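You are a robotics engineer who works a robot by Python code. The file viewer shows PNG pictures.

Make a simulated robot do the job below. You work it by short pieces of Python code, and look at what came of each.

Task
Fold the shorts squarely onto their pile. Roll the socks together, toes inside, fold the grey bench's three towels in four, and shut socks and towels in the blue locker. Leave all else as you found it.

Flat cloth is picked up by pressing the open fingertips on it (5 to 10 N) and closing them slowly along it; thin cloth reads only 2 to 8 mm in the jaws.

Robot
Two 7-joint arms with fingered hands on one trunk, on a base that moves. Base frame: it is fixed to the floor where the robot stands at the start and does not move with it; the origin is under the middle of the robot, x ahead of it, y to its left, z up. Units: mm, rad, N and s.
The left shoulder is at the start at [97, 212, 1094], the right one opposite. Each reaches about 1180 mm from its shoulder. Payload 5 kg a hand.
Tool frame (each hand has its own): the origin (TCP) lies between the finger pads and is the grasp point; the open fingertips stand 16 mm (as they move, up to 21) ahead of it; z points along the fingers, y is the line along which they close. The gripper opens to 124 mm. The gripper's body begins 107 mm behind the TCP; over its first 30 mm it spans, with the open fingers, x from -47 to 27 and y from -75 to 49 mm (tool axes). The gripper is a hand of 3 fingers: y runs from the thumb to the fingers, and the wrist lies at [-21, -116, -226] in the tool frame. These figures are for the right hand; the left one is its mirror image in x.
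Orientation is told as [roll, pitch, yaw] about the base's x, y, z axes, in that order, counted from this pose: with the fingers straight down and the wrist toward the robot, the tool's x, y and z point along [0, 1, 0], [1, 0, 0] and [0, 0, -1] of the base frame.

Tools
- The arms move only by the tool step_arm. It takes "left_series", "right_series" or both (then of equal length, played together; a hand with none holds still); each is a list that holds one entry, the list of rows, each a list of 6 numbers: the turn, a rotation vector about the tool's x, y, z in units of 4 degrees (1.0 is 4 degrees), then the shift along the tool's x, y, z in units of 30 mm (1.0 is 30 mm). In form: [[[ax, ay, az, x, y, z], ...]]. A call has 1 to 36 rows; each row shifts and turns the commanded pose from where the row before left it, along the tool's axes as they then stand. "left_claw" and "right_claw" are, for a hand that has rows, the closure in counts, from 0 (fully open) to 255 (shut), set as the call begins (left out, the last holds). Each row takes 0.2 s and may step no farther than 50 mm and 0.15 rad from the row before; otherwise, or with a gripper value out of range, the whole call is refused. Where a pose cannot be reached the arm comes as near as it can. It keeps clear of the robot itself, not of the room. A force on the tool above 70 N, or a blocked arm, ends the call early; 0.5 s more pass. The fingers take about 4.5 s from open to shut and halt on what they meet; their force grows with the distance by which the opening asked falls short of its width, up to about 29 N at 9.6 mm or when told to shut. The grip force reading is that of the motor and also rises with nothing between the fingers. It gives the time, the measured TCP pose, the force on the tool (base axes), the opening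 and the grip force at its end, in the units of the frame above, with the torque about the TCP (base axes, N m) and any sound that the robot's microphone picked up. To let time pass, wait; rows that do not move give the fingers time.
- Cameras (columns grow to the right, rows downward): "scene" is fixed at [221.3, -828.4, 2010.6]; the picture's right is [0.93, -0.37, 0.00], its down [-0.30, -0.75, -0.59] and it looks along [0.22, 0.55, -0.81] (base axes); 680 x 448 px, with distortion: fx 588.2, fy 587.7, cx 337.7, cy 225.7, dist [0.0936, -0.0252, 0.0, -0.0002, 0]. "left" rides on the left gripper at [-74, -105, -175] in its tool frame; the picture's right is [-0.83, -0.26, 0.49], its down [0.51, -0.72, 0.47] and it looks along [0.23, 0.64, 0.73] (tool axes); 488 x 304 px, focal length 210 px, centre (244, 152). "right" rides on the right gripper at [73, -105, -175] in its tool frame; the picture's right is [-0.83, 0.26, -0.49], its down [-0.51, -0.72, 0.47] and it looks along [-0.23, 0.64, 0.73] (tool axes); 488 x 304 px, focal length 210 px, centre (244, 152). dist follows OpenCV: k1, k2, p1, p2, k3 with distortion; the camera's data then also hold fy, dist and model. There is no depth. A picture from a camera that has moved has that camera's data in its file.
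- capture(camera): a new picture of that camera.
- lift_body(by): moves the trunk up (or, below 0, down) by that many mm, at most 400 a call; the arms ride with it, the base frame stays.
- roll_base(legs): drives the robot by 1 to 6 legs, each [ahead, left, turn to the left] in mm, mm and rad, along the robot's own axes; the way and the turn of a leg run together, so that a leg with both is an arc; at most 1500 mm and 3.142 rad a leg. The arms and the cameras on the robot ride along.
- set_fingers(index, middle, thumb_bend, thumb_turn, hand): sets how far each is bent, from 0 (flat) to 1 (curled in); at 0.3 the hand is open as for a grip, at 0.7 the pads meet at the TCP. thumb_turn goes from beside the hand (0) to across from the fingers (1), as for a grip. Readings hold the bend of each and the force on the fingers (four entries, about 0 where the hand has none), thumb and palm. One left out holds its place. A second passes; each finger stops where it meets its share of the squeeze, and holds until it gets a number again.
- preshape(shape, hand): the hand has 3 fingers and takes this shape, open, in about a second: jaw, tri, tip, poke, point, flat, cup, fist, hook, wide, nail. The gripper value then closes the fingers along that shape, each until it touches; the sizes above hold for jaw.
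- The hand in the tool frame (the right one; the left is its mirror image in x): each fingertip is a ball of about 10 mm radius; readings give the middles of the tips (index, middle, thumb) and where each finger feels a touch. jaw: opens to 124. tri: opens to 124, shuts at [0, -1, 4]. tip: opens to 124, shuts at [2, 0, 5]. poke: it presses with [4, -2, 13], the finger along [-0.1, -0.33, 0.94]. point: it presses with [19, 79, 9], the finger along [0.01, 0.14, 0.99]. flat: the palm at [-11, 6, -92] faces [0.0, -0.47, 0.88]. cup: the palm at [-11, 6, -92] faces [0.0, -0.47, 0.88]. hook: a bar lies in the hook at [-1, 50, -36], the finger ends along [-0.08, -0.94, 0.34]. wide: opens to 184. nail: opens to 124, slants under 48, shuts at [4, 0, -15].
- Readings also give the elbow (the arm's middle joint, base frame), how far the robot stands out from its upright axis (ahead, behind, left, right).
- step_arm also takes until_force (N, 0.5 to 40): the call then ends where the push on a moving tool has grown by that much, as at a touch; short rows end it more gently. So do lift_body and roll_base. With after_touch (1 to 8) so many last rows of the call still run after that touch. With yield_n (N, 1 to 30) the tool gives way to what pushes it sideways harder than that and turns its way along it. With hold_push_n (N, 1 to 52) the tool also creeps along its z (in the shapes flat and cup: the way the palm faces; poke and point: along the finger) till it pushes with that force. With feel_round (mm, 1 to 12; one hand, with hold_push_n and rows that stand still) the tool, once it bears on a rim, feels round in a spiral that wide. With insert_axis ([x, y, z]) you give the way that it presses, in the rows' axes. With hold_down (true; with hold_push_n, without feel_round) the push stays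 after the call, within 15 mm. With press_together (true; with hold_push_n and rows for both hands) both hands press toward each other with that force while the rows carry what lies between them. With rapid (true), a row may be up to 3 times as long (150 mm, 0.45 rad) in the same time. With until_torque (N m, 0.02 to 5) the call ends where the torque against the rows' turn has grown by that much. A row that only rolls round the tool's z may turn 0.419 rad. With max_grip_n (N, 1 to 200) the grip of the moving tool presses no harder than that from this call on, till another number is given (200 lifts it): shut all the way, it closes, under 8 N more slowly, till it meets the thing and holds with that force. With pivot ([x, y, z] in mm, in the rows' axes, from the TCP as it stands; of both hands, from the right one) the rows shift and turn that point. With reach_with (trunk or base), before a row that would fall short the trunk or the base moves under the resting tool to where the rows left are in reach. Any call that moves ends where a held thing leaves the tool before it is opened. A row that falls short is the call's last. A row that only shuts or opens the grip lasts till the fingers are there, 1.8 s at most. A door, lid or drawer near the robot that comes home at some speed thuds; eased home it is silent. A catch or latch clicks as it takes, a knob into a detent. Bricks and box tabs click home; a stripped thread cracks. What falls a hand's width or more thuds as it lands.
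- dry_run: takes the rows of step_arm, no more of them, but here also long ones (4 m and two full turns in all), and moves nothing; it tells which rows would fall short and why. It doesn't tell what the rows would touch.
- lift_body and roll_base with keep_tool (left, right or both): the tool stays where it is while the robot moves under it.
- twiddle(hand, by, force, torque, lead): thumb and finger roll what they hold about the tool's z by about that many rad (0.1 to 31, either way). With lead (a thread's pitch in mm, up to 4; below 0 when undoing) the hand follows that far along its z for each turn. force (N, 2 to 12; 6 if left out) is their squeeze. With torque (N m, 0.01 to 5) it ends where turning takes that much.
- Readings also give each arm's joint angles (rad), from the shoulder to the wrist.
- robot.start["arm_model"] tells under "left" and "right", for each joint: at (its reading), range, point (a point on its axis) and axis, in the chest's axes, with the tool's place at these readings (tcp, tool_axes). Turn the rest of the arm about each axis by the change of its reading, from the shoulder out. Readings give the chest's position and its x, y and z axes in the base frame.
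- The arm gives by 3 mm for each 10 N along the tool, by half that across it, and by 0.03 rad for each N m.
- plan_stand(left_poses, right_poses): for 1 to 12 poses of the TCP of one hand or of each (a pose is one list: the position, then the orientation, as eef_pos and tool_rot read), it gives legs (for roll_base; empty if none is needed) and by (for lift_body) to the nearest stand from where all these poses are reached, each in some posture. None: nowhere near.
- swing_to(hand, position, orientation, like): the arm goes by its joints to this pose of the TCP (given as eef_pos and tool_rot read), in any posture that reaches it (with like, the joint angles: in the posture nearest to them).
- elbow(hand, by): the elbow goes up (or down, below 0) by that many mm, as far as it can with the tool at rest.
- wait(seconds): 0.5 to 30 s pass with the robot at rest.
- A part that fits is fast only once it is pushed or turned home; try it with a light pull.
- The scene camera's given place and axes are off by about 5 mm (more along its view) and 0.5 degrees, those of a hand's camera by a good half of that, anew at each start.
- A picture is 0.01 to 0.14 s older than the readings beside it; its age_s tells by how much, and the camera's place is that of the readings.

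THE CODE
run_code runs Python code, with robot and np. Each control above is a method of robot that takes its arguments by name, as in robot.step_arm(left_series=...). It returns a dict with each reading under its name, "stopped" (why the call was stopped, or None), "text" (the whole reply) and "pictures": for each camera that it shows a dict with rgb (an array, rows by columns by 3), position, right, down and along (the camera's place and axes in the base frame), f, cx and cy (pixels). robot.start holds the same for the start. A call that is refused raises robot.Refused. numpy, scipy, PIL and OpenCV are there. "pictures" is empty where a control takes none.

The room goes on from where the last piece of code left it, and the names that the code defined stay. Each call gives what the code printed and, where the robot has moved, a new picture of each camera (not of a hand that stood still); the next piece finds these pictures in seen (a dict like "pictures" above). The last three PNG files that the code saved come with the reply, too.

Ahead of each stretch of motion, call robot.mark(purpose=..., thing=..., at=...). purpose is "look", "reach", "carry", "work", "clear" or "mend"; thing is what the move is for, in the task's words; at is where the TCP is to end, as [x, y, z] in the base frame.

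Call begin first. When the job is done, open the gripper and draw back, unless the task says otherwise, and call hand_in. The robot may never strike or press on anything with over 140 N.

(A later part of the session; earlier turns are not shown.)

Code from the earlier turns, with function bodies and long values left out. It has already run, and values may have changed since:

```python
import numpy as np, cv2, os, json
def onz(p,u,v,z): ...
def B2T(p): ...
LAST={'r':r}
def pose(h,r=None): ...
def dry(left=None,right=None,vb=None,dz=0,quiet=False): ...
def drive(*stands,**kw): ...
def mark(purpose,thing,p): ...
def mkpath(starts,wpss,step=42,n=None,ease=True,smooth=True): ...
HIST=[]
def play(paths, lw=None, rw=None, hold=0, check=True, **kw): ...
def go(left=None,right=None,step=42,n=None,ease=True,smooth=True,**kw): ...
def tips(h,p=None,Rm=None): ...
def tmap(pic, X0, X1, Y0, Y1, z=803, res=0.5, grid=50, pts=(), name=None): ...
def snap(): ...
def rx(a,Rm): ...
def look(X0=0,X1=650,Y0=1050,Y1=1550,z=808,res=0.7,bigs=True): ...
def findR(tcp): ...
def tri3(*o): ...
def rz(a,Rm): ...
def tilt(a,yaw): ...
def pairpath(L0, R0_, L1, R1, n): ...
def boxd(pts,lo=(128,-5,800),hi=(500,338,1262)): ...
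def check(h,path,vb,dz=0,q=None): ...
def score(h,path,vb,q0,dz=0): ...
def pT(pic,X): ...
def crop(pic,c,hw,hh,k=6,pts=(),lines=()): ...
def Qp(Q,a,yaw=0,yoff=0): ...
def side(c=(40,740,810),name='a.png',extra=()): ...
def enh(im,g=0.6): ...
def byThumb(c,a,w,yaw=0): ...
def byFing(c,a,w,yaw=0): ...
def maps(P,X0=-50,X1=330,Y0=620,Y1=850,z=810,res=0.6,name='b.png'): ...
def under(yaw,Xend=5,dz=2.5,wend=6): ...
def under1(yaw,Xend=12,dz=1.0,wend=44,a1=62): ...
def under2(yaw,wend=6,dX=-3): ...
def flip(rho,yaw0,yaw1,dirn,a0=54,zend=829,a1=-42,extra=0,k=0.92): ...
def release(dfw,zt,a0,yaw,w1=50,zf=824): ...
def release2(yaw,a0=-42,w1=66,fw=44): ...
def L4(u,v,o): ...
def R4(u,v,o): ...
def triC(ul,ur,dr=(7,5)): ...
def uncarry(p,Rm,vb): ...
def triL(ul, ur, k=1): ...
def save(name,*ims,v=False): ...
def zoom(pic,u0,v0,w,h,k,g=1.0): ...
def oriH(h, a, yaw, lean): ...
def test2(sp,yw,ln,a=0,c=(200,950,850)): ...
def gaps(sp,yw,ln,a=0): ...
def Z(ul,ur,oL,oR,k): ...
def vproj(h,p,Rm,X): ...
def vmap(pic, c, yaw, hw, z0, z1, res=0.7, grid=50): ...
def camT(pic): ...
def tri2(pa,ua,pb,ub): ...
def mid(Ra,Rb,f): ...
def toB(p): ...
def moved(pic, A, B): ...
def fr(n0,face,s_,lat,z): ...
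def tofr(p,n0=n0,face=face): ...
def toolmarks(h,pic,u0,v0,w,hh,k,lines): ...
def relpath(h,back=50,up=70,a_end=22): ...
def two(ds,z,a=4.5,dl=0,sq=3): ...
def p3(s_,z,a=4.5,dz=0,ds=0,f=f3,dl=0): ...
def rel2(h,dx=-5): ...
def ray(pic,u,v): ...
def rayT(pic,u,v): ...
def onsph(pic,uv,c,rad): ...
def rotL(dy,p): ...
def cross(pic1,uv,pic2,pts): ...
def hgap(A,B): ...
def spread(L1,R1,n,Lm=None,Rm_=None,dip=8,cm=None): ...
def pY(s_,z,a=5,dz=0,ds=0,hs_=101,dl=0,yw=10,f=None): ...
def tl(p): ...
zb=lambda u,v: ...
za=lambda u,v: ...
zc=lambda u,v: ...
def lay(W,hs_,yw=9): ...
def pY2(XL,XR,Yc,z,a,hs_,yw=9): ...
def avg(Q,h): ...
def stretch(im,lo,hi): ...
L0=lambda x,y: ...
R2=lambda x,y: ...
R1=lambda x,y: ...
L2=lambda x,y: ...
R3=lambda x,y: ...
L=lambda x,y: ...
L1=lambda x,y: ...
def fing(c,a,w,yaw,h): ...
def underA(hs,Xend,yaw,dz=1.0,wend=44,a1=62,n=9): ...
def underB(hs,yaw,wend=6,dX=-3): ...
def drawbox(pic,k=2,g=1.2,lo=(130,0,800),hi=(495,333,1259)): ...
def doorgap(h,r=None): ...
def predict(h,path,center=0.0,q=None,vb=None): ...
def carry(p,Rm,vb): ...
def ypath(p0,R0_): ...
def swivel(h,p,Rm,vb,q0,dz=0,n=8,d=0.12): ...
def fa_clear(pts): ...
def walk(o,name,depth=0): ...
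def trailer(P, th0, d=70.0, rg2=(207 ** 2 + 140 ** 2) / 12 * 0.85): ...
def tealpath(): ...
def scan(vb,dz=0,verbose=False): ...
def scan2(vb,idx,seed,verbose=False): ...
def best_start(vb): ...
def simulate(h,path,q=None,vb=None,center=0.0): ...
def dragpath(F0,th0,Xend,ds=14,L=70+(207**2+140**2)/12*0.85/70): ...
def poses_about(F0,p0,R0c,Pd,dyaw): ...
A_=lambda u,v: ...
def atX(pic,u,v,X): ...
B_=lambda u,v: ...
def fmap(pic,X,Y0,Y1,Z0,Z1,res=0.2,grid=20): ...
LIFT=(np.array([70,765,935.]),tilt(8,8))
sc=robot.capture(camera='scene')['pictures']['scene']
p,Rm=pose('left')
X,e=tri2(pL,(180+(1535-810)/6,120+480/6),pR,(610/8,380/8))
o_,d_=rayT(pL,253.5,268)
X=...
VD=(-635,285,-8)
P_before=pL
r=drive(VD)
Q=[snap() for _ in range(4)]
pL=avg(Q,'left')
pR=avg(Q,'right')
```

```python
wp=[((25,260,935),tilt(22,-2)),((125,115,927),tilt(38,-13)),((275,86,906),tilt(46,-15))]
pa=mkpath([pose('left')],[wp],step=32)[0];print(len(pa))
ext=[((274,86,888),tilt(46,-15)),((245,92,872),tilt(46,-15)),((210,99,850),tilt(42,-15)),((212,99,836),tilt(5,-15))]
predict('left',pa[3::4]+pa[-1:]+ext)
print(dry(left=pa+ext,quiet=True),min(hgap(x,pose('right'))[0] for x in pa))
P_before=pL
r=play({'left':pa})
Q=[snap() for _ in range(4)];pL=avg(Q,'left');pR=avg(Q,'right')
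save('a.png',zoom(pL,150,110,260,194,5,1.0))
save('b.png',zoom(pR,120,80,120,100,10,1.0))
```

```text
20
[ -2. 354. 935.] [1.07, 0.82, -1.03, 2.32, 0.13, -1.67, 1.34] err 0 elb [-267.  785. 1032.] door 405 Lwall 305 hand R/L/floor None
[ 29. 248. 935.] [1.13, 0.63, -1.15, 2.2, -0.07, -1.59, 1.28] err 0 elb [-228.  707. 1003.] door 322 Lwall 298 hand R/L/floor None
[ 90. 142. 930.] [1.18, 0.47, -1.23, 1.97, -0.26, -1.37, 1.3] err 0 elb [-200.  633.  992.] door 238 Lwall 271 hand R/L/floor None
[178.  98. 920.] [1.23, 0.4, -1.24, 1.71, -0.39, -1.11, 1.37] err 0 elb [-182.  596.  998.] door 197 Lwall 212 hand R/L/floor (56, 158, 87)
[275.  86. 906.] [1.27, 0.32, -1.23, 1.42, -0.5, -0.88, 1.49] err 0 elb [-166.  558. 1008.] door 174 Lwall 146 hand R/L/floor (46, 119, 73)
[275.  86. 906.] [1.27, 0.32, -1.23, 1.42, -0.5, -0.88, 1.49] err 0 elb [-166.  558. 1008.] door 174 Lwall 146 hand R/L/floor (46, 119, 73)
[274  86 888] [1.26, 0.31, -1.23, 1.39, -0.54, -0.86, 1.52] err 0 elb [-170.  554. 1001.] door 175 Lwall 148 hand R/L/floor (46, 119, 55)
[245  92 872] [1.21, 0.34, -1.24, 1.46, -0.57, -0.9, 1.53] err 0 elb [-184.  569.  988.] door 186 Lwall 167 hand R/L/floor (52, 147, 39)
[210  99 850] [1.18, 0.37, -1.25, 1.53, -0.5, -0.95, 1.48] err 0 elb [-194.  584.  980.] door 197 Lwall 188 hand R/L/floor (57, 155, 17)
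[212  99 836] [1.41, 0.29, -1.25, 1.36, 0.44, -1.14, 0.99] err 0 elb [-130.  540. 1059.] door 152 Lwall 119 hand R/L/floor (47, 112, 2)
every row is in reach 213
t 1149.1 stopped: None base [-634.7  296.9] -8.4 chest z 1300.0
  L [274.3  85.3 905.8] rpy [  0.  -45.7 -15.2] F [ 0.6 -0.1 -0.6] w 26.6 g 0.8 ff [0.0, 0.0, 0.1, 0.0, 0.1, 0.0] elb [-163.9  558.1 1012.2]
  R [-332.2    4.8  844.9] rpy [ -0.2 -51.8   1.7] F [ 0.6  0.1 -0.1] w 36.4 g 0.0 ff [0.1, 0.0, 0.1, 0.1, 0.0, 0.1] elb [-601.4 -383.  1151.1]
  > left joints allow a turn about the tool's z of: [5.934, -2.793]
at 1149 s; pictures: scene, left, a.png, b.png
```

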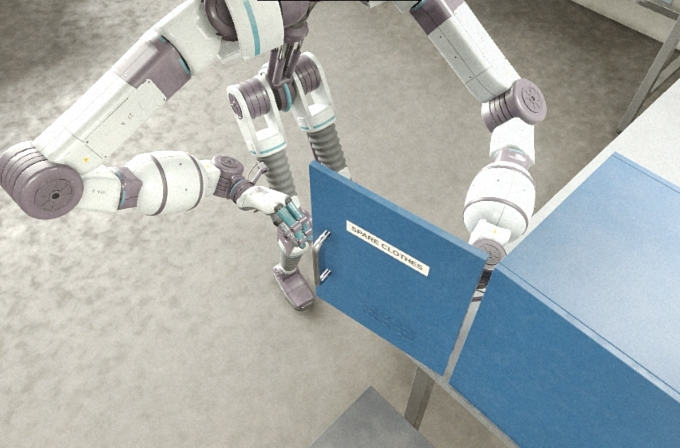

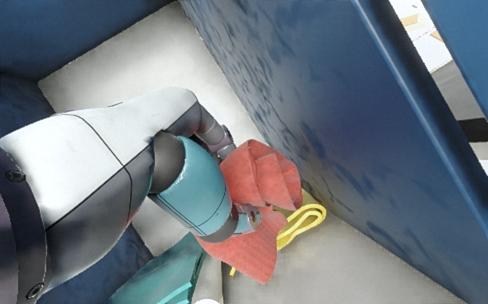

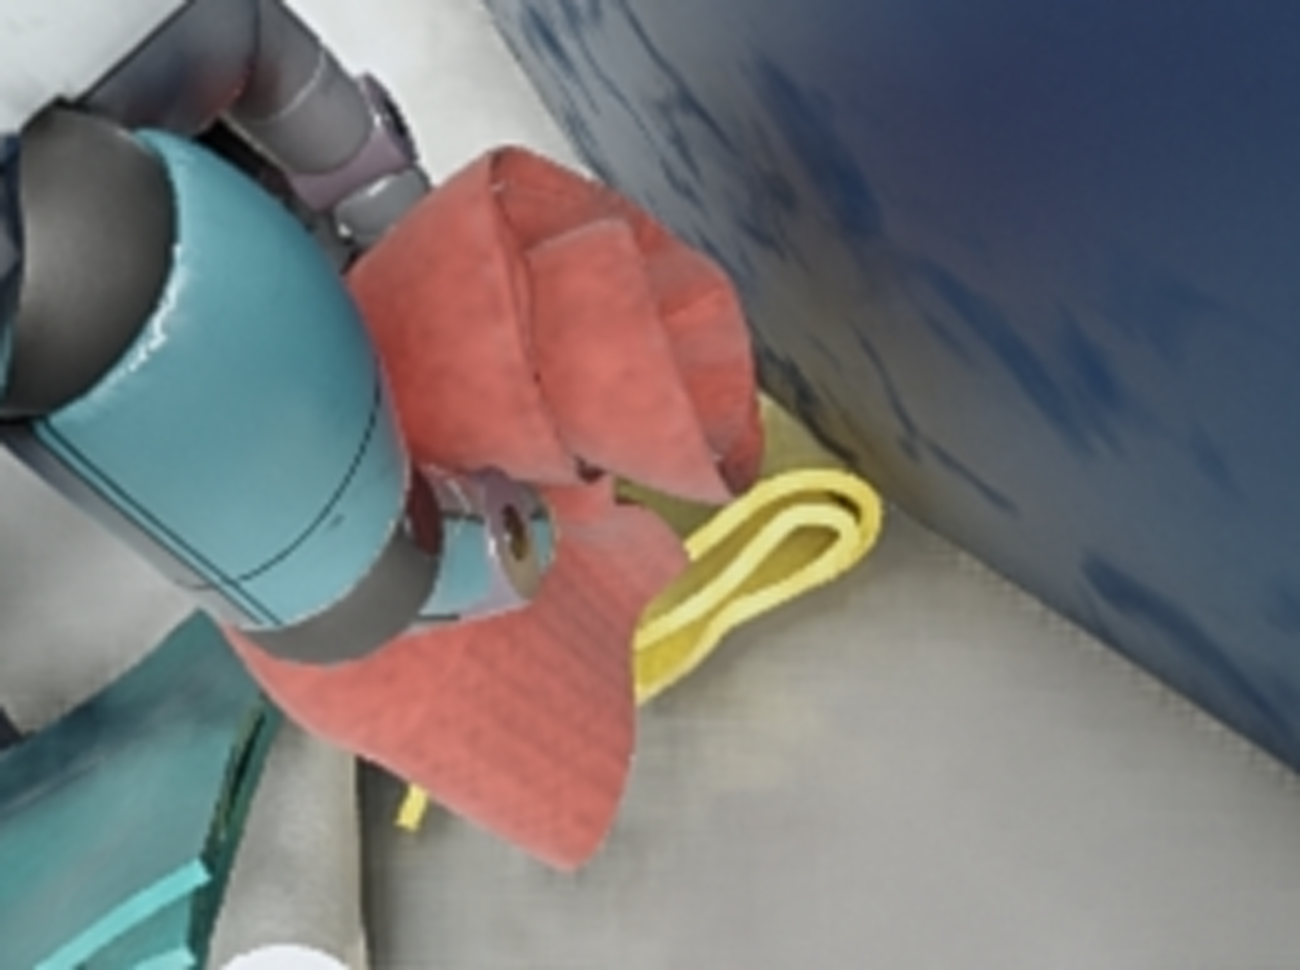

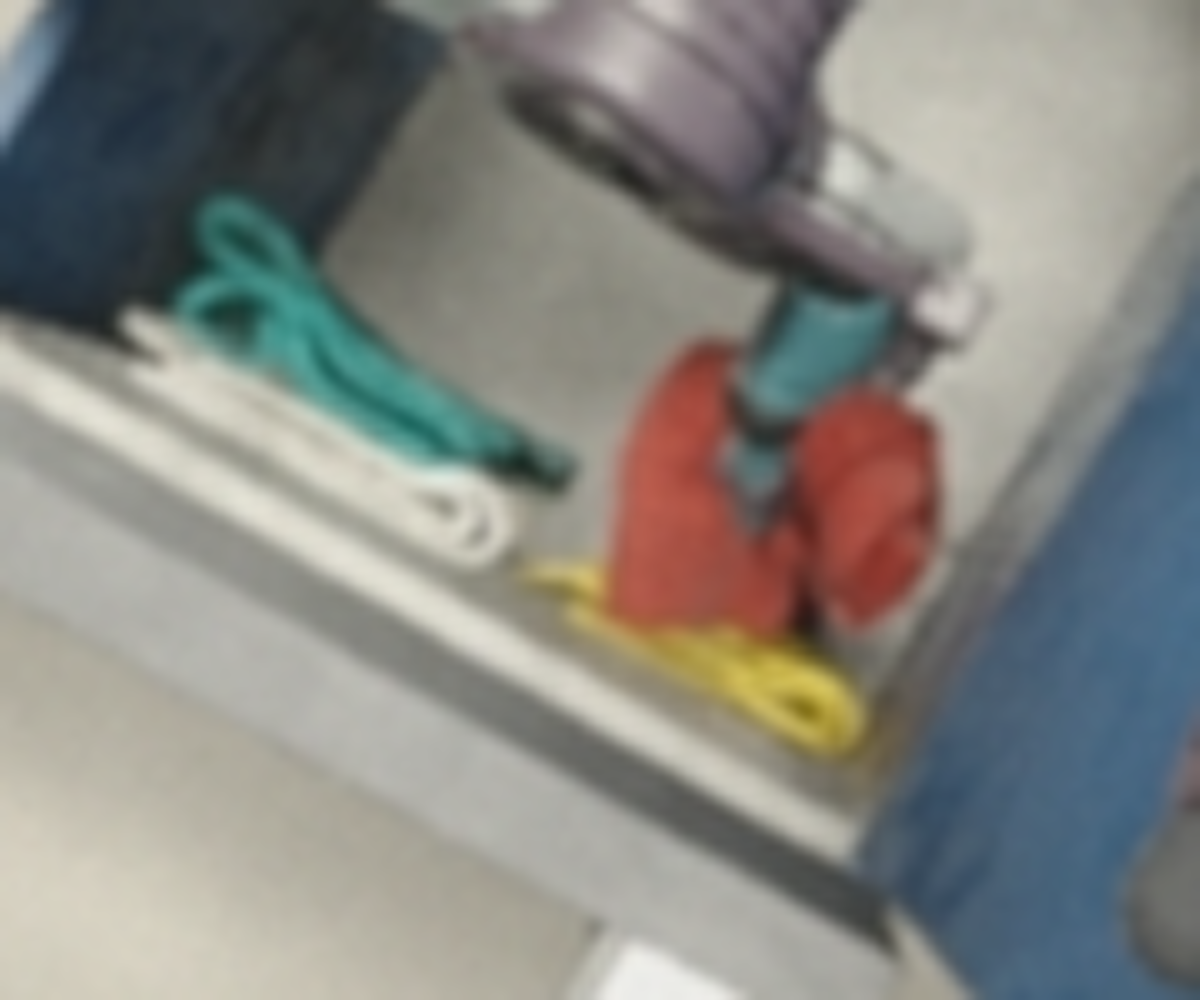

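```python
p,Rm=pose('left');T_=tips('left');print(T_.round())
# right-camera offset from a known point: the thumb tip
print('thumb in R predicted',pT(pR,T_[2]).round(1),'seen',(120+757/10,80+505/10))
off=pT(pR,T_[2])[0]-[120+757/10,80+505/10]
for nm,ul,ur in(('cuffL',(264.2,283.2),(181.5,142.2)),('cuffR',(150+685/5,110+552/5),(120+775/10,80+640/10)),('innerR',(150+735/5,110+500/5),(120+865/10,80+622/10))):
    X,e=tri2(pL,ul,pR,np.array(ur)+off);print(nm,X.round(),'rel thumb',(X-T_[2]).round(),e)
o_,d_=rayT(pL,264.2,283.2)
for z in(850,840,830,820): X=o_+d_*(z-o_[2])/d_[2];print(X.round(),(X-T_[2]).round(),(pT(pR,X)[0]-off).round(1))
```

```text
[[289.  73. 916.]
 [296.  95. 918.]
 [259.  89. 885.]]
thumb in R predicted [[198.5 133.1]] seen (195.7, 130.5)
cuffL [266. 112. 821.] rel thumb [  7.  23. -64.] [1.0, 1.0]
cuffR [308.  58. 844.] rel thumb [ 49. -31. -41.] [1.0, 1.0]
innerR [264.  40. 868.] rel thumb [  5. -49. -17.] [6.9, 6.9]
[222. 103. 850.] [-36.  14. -35.] [187.  136.7]
[238. 106. 840.] [-21.  17. -45.] [184.8 138.6]
[253. 110. 830.] [ -5.  21. -55.] [182.8 140.4]
[269. 113. 820.] [ 10.  24. -65.] [180.8 142.1]
at 1149 s; pictures: none, as the robot has not moved
```

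```python
wp=[((269,86,895),tilt(47,-15)),((252,89,887),tilt(48,-15)),((228,94,875),tilt(47,-15)),((203,99,857),tilt(44,-15))]
r=go(left=wp,n=11)
print(tips('left').round())
Q=[snap() for _ in range(4)];pL=avg(Q,'left');pR=avg(Q,'right')
save('a.png',zoom(pL,150,110,260,194,5,1.0))
save('b.png',zoom(pR,120,80,120,100,10,1.0))
```

```text
t 1151.8 stopped: None base [-634.7  296.9] -8.4 chest z 1300.0
  L [203.9  98.5 856.6] rpy [  0.2 -44.3 -15. ] F [ 0.9  0.4 -0.2] w 26.6 g 0.9 ff [0.0, 0.0, 0.1, 0.0, 0.0, 0.1] elb [-196.7  586.   978.9]
  R [-332.3    4.7  844.9] rpy [ -0.2 -51.8   1.7] F [ 0.7 -0.1 -0.1] w 36.4 g 0.0 ff [0.0, 0.0, 0.1, 0.0, 0.1, 0.1] elb [-601.4 -383.  1151.1]
  > left joints allow a turn about the tool's z of: [5.76, -2.793]
[[219.  86. 866.]
 [226. 109. 868.]
 [188. 102. 836.]]
at 1152 s; pictures: scene, left, a.png, b.png
```

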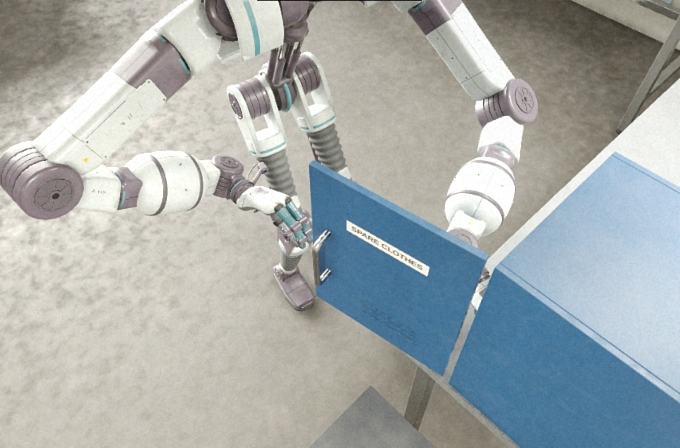

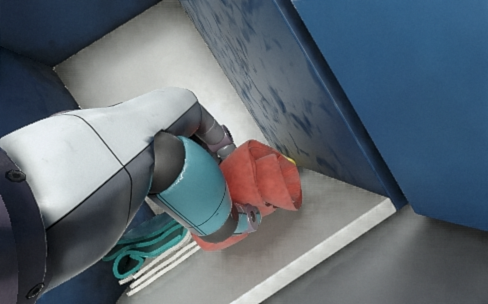

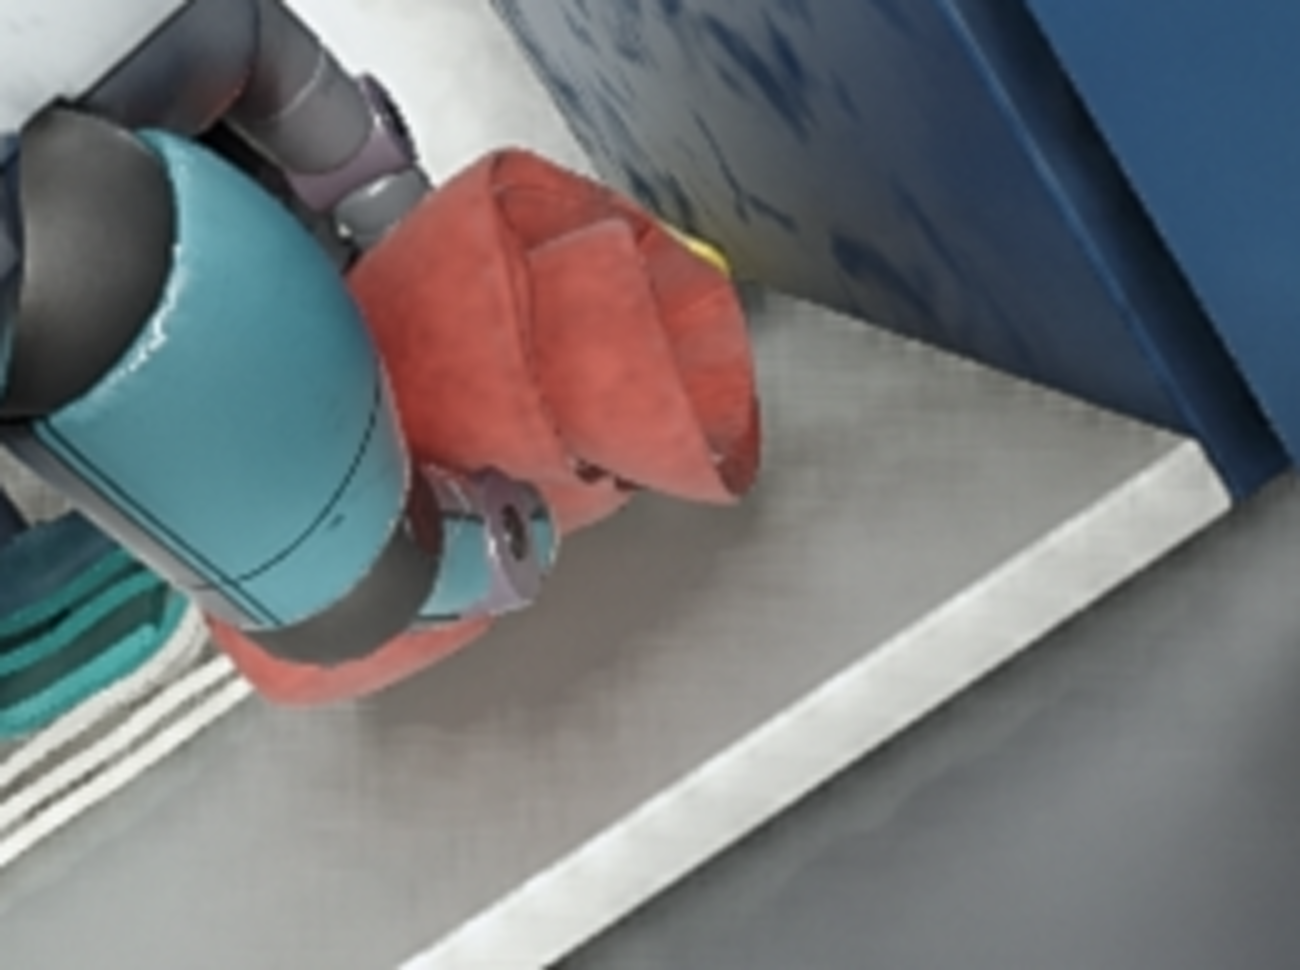

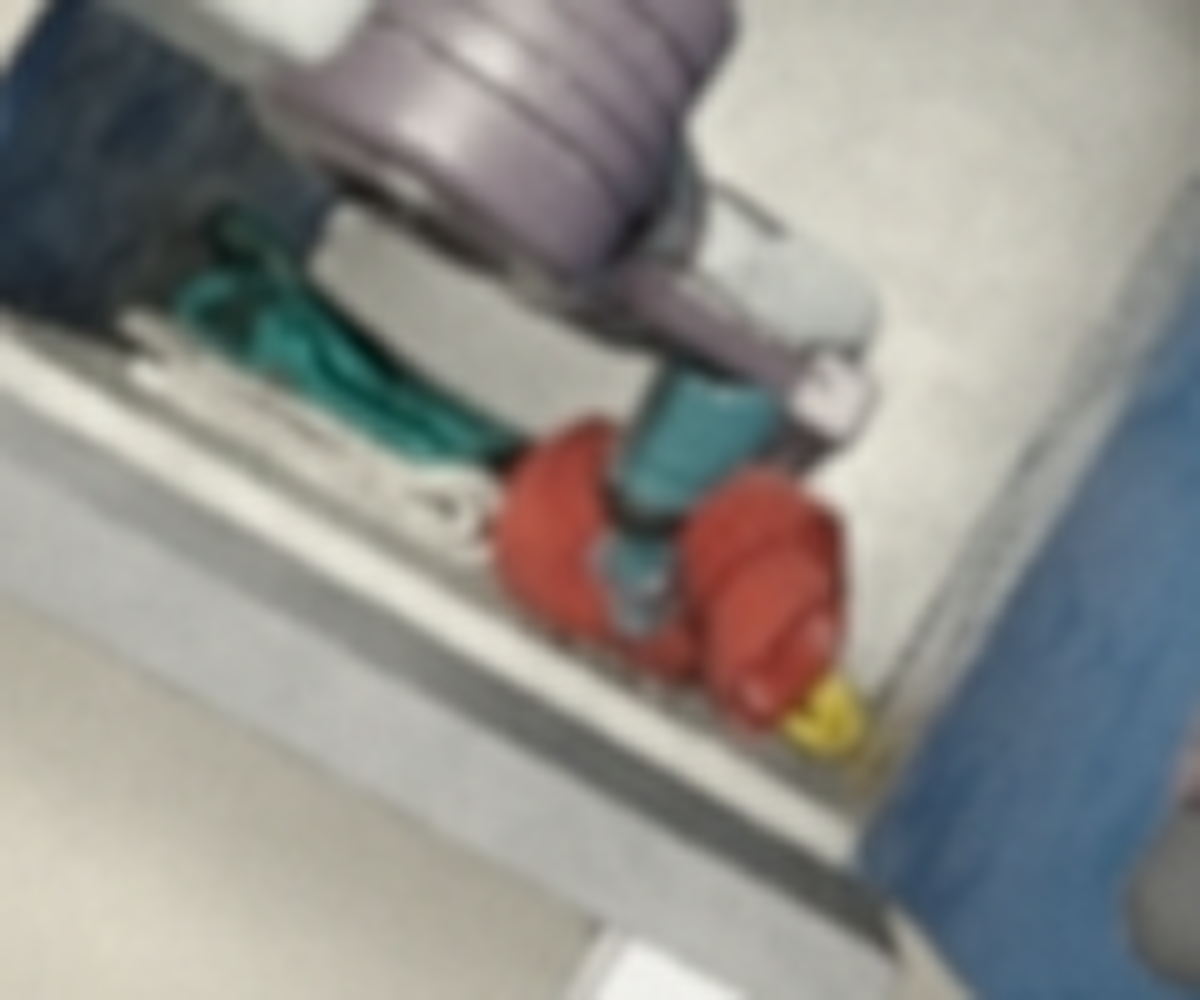

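```python
B_=lambda u,v:(150+u/5-0.4,110+v/5-0.4)
for (ut,vt),(ub,vb_) in(((1190,437),(1232,505)),((800,680),(835,765)),((420,955),(560,960))):
    b=B2T(onz(pL,*B_(ub,vb_),802));o_,d_=rayT(pL,*B_(ut,vt));print(b.round(1),(o_+d_*(b[0]-o_[0])/d_[0]).round(1))
print(B2T(pL['position']))
T_=tips('left');p,Rm=pose('left');tt=np.array(LAST['r']['left_fingertips'][2])
seq=[]
for a,zt,dx in((36,834,-1),(26,832.5,-2),(16,831.5,-2),(7,831,-2),(1,830.5,-2)):
    R_=tilt(a,-15);seq.append((np.array([T_[2][0]+dx,T_[2][1],zt])-R_@tt,R_))
predict('left',seq)
for p_,R_ in seq: print(tips('left',p_,R_).round().tolist())
```

```text
[137.6   4.  802. ] [137.6   4.2 814.2]
[138.3  73.3 802. ] [138.3  70.9 815.7]
[136.2 121.2 802. ] [136.2 137.  814.1]
[ -6.1  77.8 909.1]
[206.  98. 852.] [1.22, 0.37, -1.26, 1.55, -0.32, -0.99, 1.39] err 0 elb [-182.  583.  994.] door 192 Lwall 183 hand R/L/floor (54, 145, 18)
[207.  97. 847.] [1.29, 0.36, -1.26, 1.53, -0.06, -1.03, 1.25] err 0 elb [-164.  574. 1016.] door 181 Lwall 165 hand R/L/floor (51, 151, 13)
[209.  96. 842.] [1.35, 0.33, -1.26, 1.47, 0.19, -1.08, 1.13] err 0 elb [-147.  560. 1037.] door 167 Lwall 144 hand R/L/floor (47, 124, 8)
[211.  96. 837.] [1.4, 0.3, -1.25, 1.39, 0.39, -1.13, 1.02] err 0 elb [-134.  543. 1055.] door 153 Lwall 125 hand R/L/floor (45, 113, 3)
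[211.  96. 834.] [1.43, 0.27, -1.24, 1.32, 0.52, -1.17, 0.94] err 0 elb [-126.  528. 1065.] door 143 Lwall 114 hand R/L/floor (43, 119, 0)
[[222.0, 85.0, 859.0], [229.0, 107.0, 861.0], [187.0, 102.0, 834.0]]
[[224.0, 84.0, 850.0], [232.0, 106.0, 852.0], [186.0, 102.0, 832.0]]
[[227.0, 83.0, 842.0], [234.0, 106.0, 843.0], [186.0, 102.0, 832.0]]
[[228.0, 83.0, 834.0], [236.0, 105.0, 835.0], [186.0, 102.0, 831.0]]
[[228.0, 83.0, 829.0], [236.0, 105.0, 830.0], [186.0, 102.0, 830.0]]
at 1152 s; pictures: none, as the robot has not moved
```

```python
seq=[]
for a,zt,dx,dy,y in((36,834,0,0,-14.5),(26,832.5,0,1,-13.5),(16,831.5,1,2,-12.5),(7,831,2,3,-11.5),(1,830.5,2,3,-11)):
    R_=tilt(a,y);seq.append((np.array([T_[2][0]+dx,T_[2][1]+dy,zt])-R_@tt,R_))
r=go(left=seq,n=10)
print(tips('left').round(),doorgap('left'))
Q=[snap() for _ in range(4)];pL=avg(Q,'left');pR=avg(Q,'right')
save('a.png',zoom(pL,150,80,300,224,4,1.0))
save('b.png',zoom(pR,120,80,120,100,10,1.0))
```

```text
t 1154.3 stopped: None base [-634.7  296.9] -8.4 chest z 1299.9
  L [214.4 100.9 835.1] rpy [ -0.1  -1.1 -11. ] F [ 0.6 -0.3  1.9] w 26.8 g 0.3 ff [0.0, 0.1, 0.0, 0.1, 0.0, 0.0] elb [-130.6  522.8 1058.1]
  R [-332.5    4.8  844.9] rpy [ -0.2 -51.8   1.7] F [ 0.6 -0.  -0.5] w 36.4 g 0.1 ff [0.0, 0.0, 0.0, 0.0, 0.1, 0.0] elb [-601.4 -383.  1151.1]
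  > left joints allow a turn about the tool's z of: [1.92, -1.571]
[[232.  89. 830.]
 [238. 112. 831.]
 [189. 105. 832.]] ('elbow-door', 555, 'forearm-door', 141, 'forearm-leftwall', 117, 'wrist', array([ 100.,  145., 1059.]))
at 1154 s; pictures: scene, left, a.png, b.png
```

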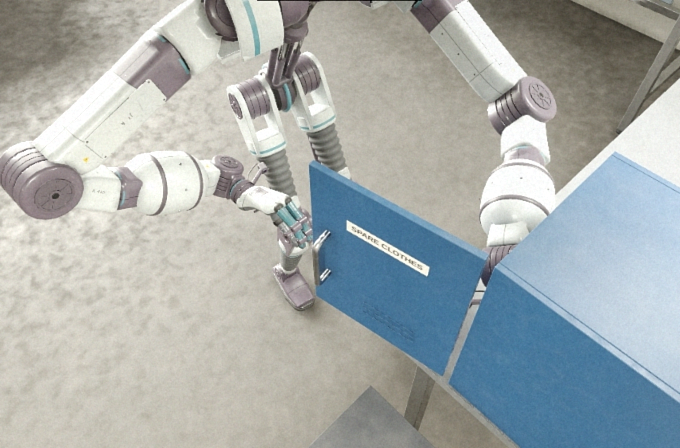

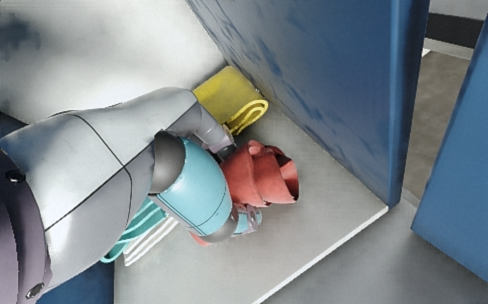

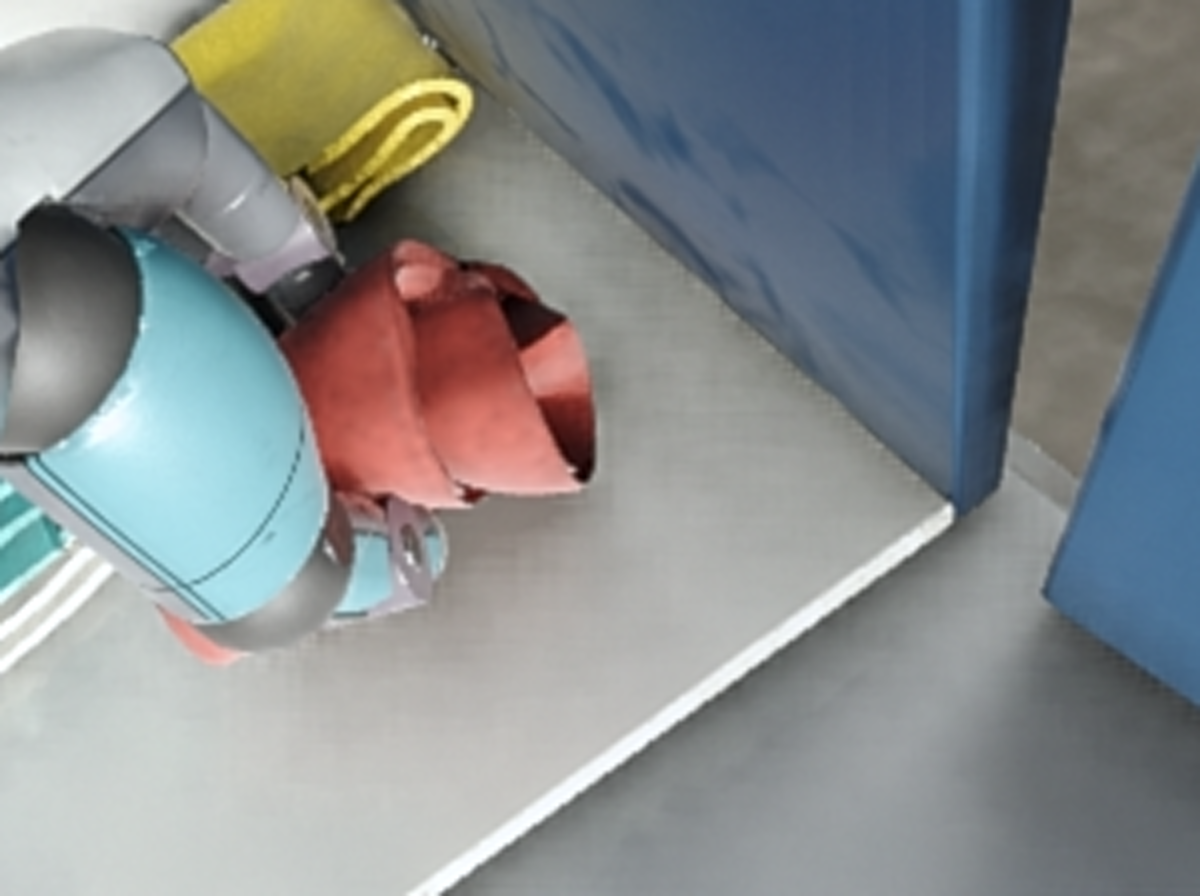

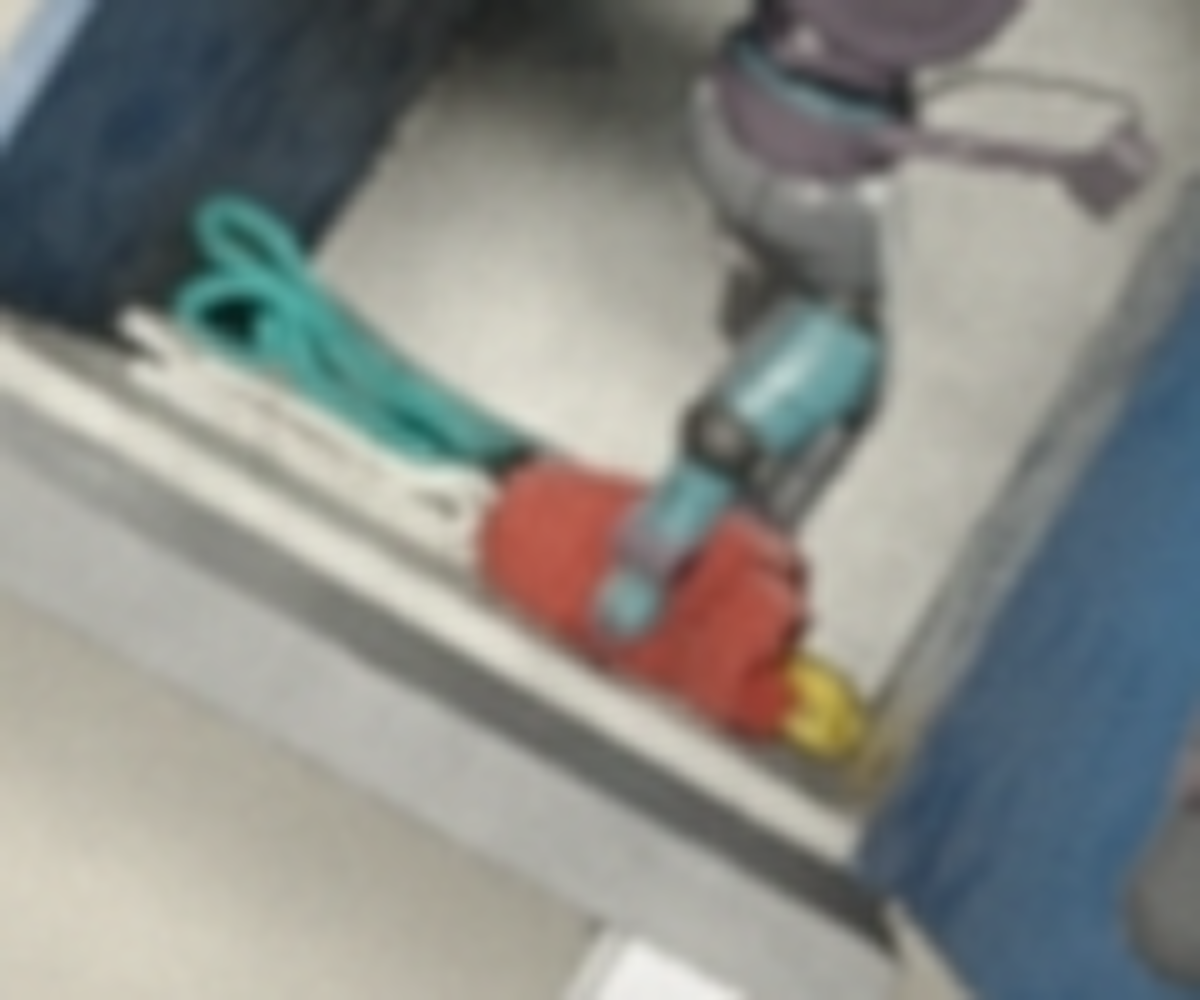

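```python
p,Rm=pose('left');yv=Rm[:,1]*[1,1,0]
mark('clear','socks',(120,150,960))
path=[(p+yv*8*min(1,i/9)+[0,0,min(2,0.3*i)],Rm) for i in range(1,13)]
r=play({'left':path},lw=92)
print(tips('left').round())
Q=[snap() for _ in range(4)];pL=avg(Q,'left');pR=avg(Q,'right')
save('a.png',zoom(pL,150,80,300,224,4,1.0))
save('b.png',zoom(pR,120,80,120,100,10,1.0))
```

```text
t 1157.6 stopped: None base [-634.7  296.9] -8.4 chest z 1299.9
  L [223.4  99.7 836.5] rpy [ -0.1  -1.1 -11. ] F [0.4 0.  0.3] w 88.8 g 0.1 ff [0.0, 0.0, 0.1, 0.1, 0.1, 0.0] elb [-128.6  517.5 1059.9]
  R [-332.2    4.7  845. ] rpy [ -0.2 -51.8   1.7] F [ 0.8  0.1 -0.3] w 36.4 g 0.0 ff [0.1, 0.0, 0.0, 0.0, 0.1, 0.1] elb [-601.4 -383.  1151.1]
  > left joints allow a turn about the tool's z of: [1.745, -1.571]
[[277.  80. 832.]
 [281. 104. 833.]
 [167. 111. 833.]]
at 1158 s; pictures: scene, left, a.png, b.png
```

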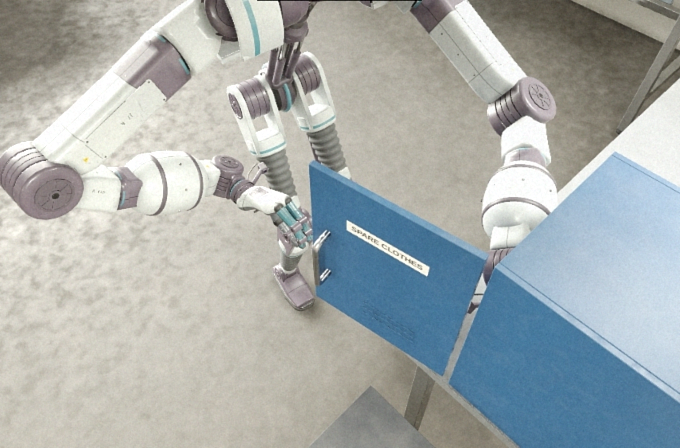

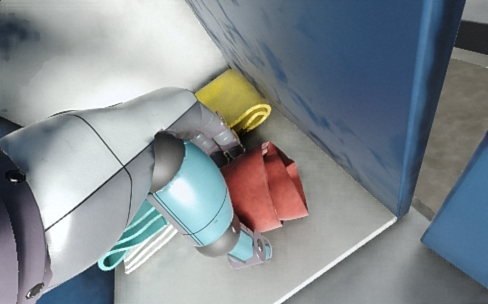

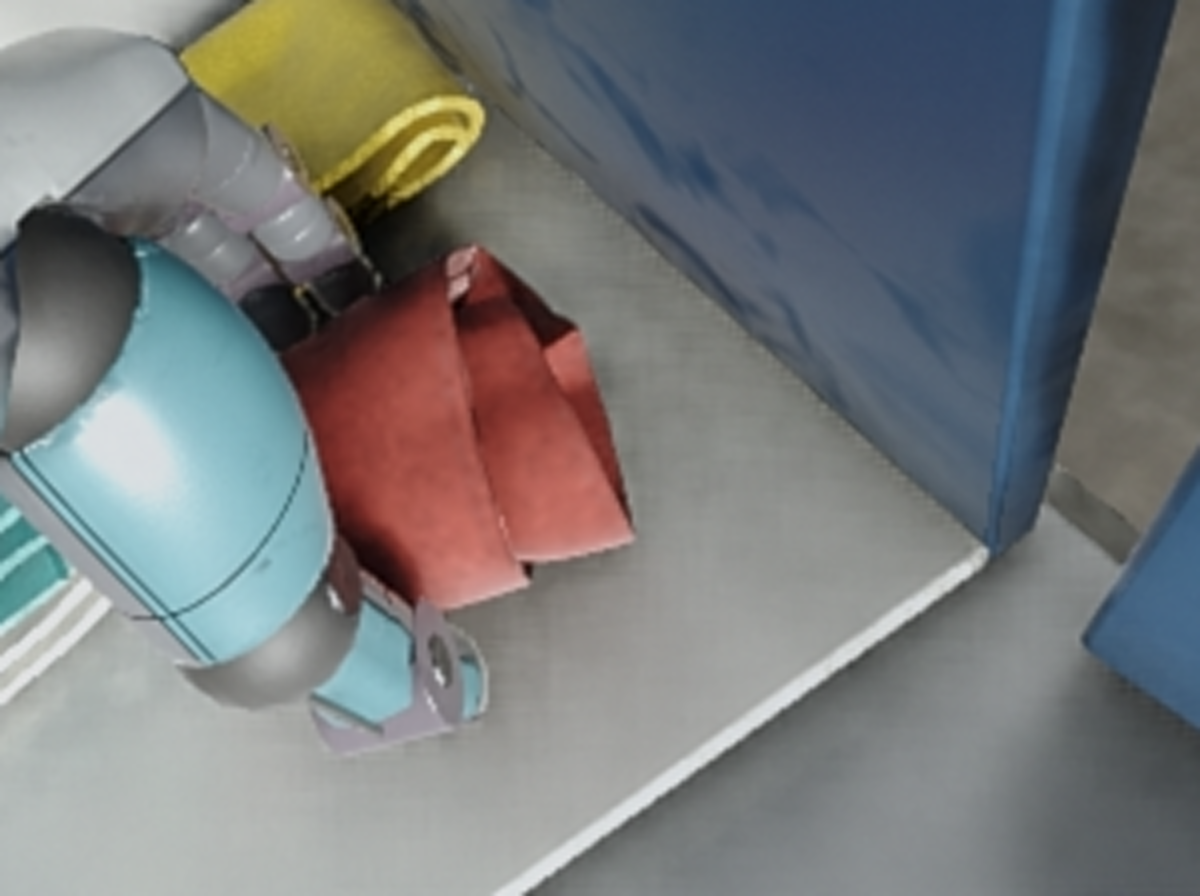

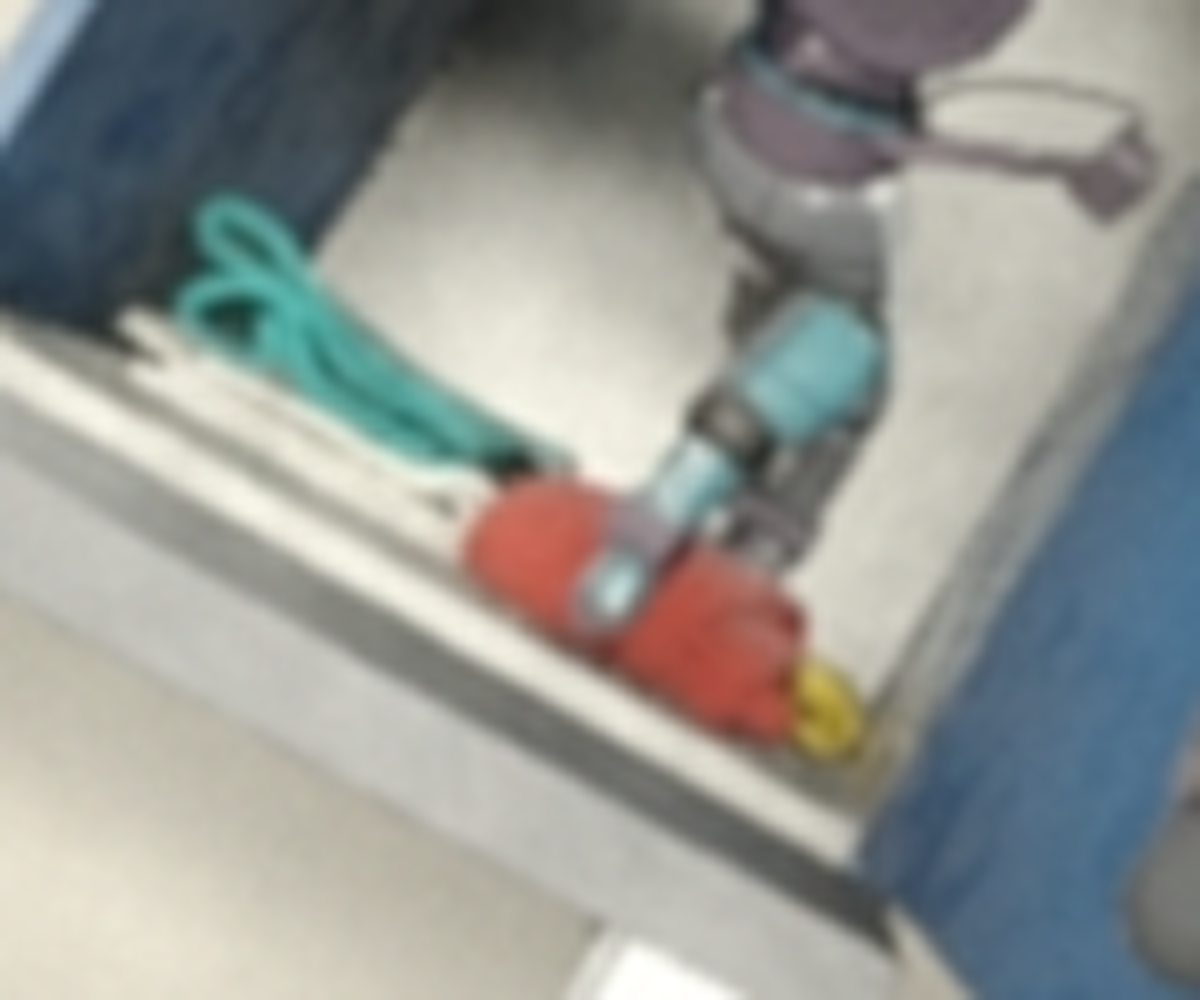

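```python
p,Rm=pose('left');yv=Rm[:,1]*[1,1,0]
head=[(p+yv*1.5+[0,0,0.5],Rm),(p+yv*3+[0,0,2],Rm),(p+yv*3+[0,0,7],Rm),(p+yv*3+[0,0,17],Rm),(p+yv*3+[0,0,33],Rm),(p+yv*2+[0,0,52],Rm)]
tail=mkpath([head[-1]],[[((205,112,925),tilt(10,-10)),((120,180,970),tilt(24,-3)),((25,275,985),tilt(32,5))]],step=36)[0]
path=head+tail[1:]
predict('left',path[5::3]+path[-1:])
for p_,R_ in path[5:]:
    a=p_+np.array([[-9,70,5],[16,70,5],[16,90,-50],[0,-60,3]])@R_.T
    print(round(np.linalg.norm(np.maximum(np.maximum(np.array([135,318])-a[:,:2],a[:,:2]-np.array([495,333])),0),axis=1).min()-12),end=' ')
print(dry(left=path,quiet=True))
```

```text
[225.  99. 888.] [1.46, 0.26, -1.18, 1.33, 0.51, -1.27, 0.96] err 0 elb [-118.  522. 1081.] door 139 Lwall 108 hand R/L/floor (50, 123, 55)
[171. 137. 950.] [1.42, 0.41, -1.21, 1.73, 0.23, -1.4, 1.2] err 0 elb [-134.  596. 1071.] door 192 Lwall 167 hand R/L/floor (93, 127, 116)
[ 98. 200. 975.] [1.35, 0.55, -1.25, 2.04, 0.0, -1.59, 1.36] err 0 elb [-163.  659. 1057.] door 258 Lwall 245 hand R/L/floor (161, 90, 188)
[ 34. 265. 985.] [1.28, 0.65, -1.3, 2.25, -0.16, -1.75, 1.43] err 0 elb [-193.  708. 1050.] door 317 Lwall 314 hand R/L/floor None
[ 25. 275. 985.] [1.27, 0.67, -1.3, 2.28, -0.18, -1.77, 1.44] err 0 elb [-198.  715. 1049.] door 326 Lwall 324 hand R/L/floor None
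195 187 177 161 138 114 91 67 45 39 42 every row is in reach
at 1158 s; pictures: scene
```

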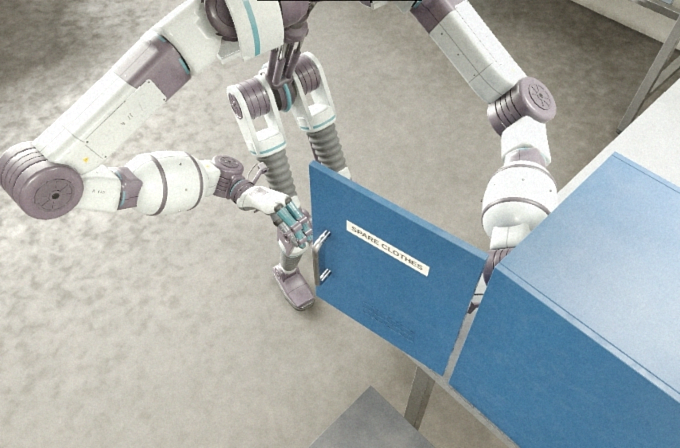

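```python
tail=mkpath([head[-1]],[[((205,112,925),tilt(10,-10)),((112,170,970),tilt(24,-3)),((12,265,985),tilt(32,4))]],step=36)[0]
path=head+tail[1:]
mark('clear','socks',path[-1][0])
r=play({'left':path},lw=100)
Q=[snap() for _ in range(6)];pL=avg(Q,'left');pR=avg(Q,'right')
save('a.png',zoom(pL,220,80,200,160,7,1.0))
save('b.png',zoom(pR,120,80,120,100,10,1.0))
save('c.png',tmap(pL,100,520,-20,350,z=835,res=0.45))
```

```text
t 1161.2 stopped: None base [-634.7  296.9] -8.4 chest z 1299.9
  L [ 11.6 265.6 985.7] rpy [ -0.3 -32.    3.7] F [ 1.   0.2 -0.2] w 102.0 g 0.1 ff [0.0, 0.0, 0.1, 0.1, 0.0, 0.0] elb [-200.4  710.7 1043. ]
  R [-332.3    4.9  845.1] rpy [ -0.2 -51.8   1.7] F [ 0.4  0.2 -0.8] w 36.4 g 0.1 ff [0.0, 0.0, 0.1, 0.0, 0.1, 0.0] elb [-601.4 -383.  1151.1]
  > left joints allow a turn about the tool's z of: [5.585, -1.571]
at 1161 s; pictures: scene, left, a.png, b.png, c.png
```

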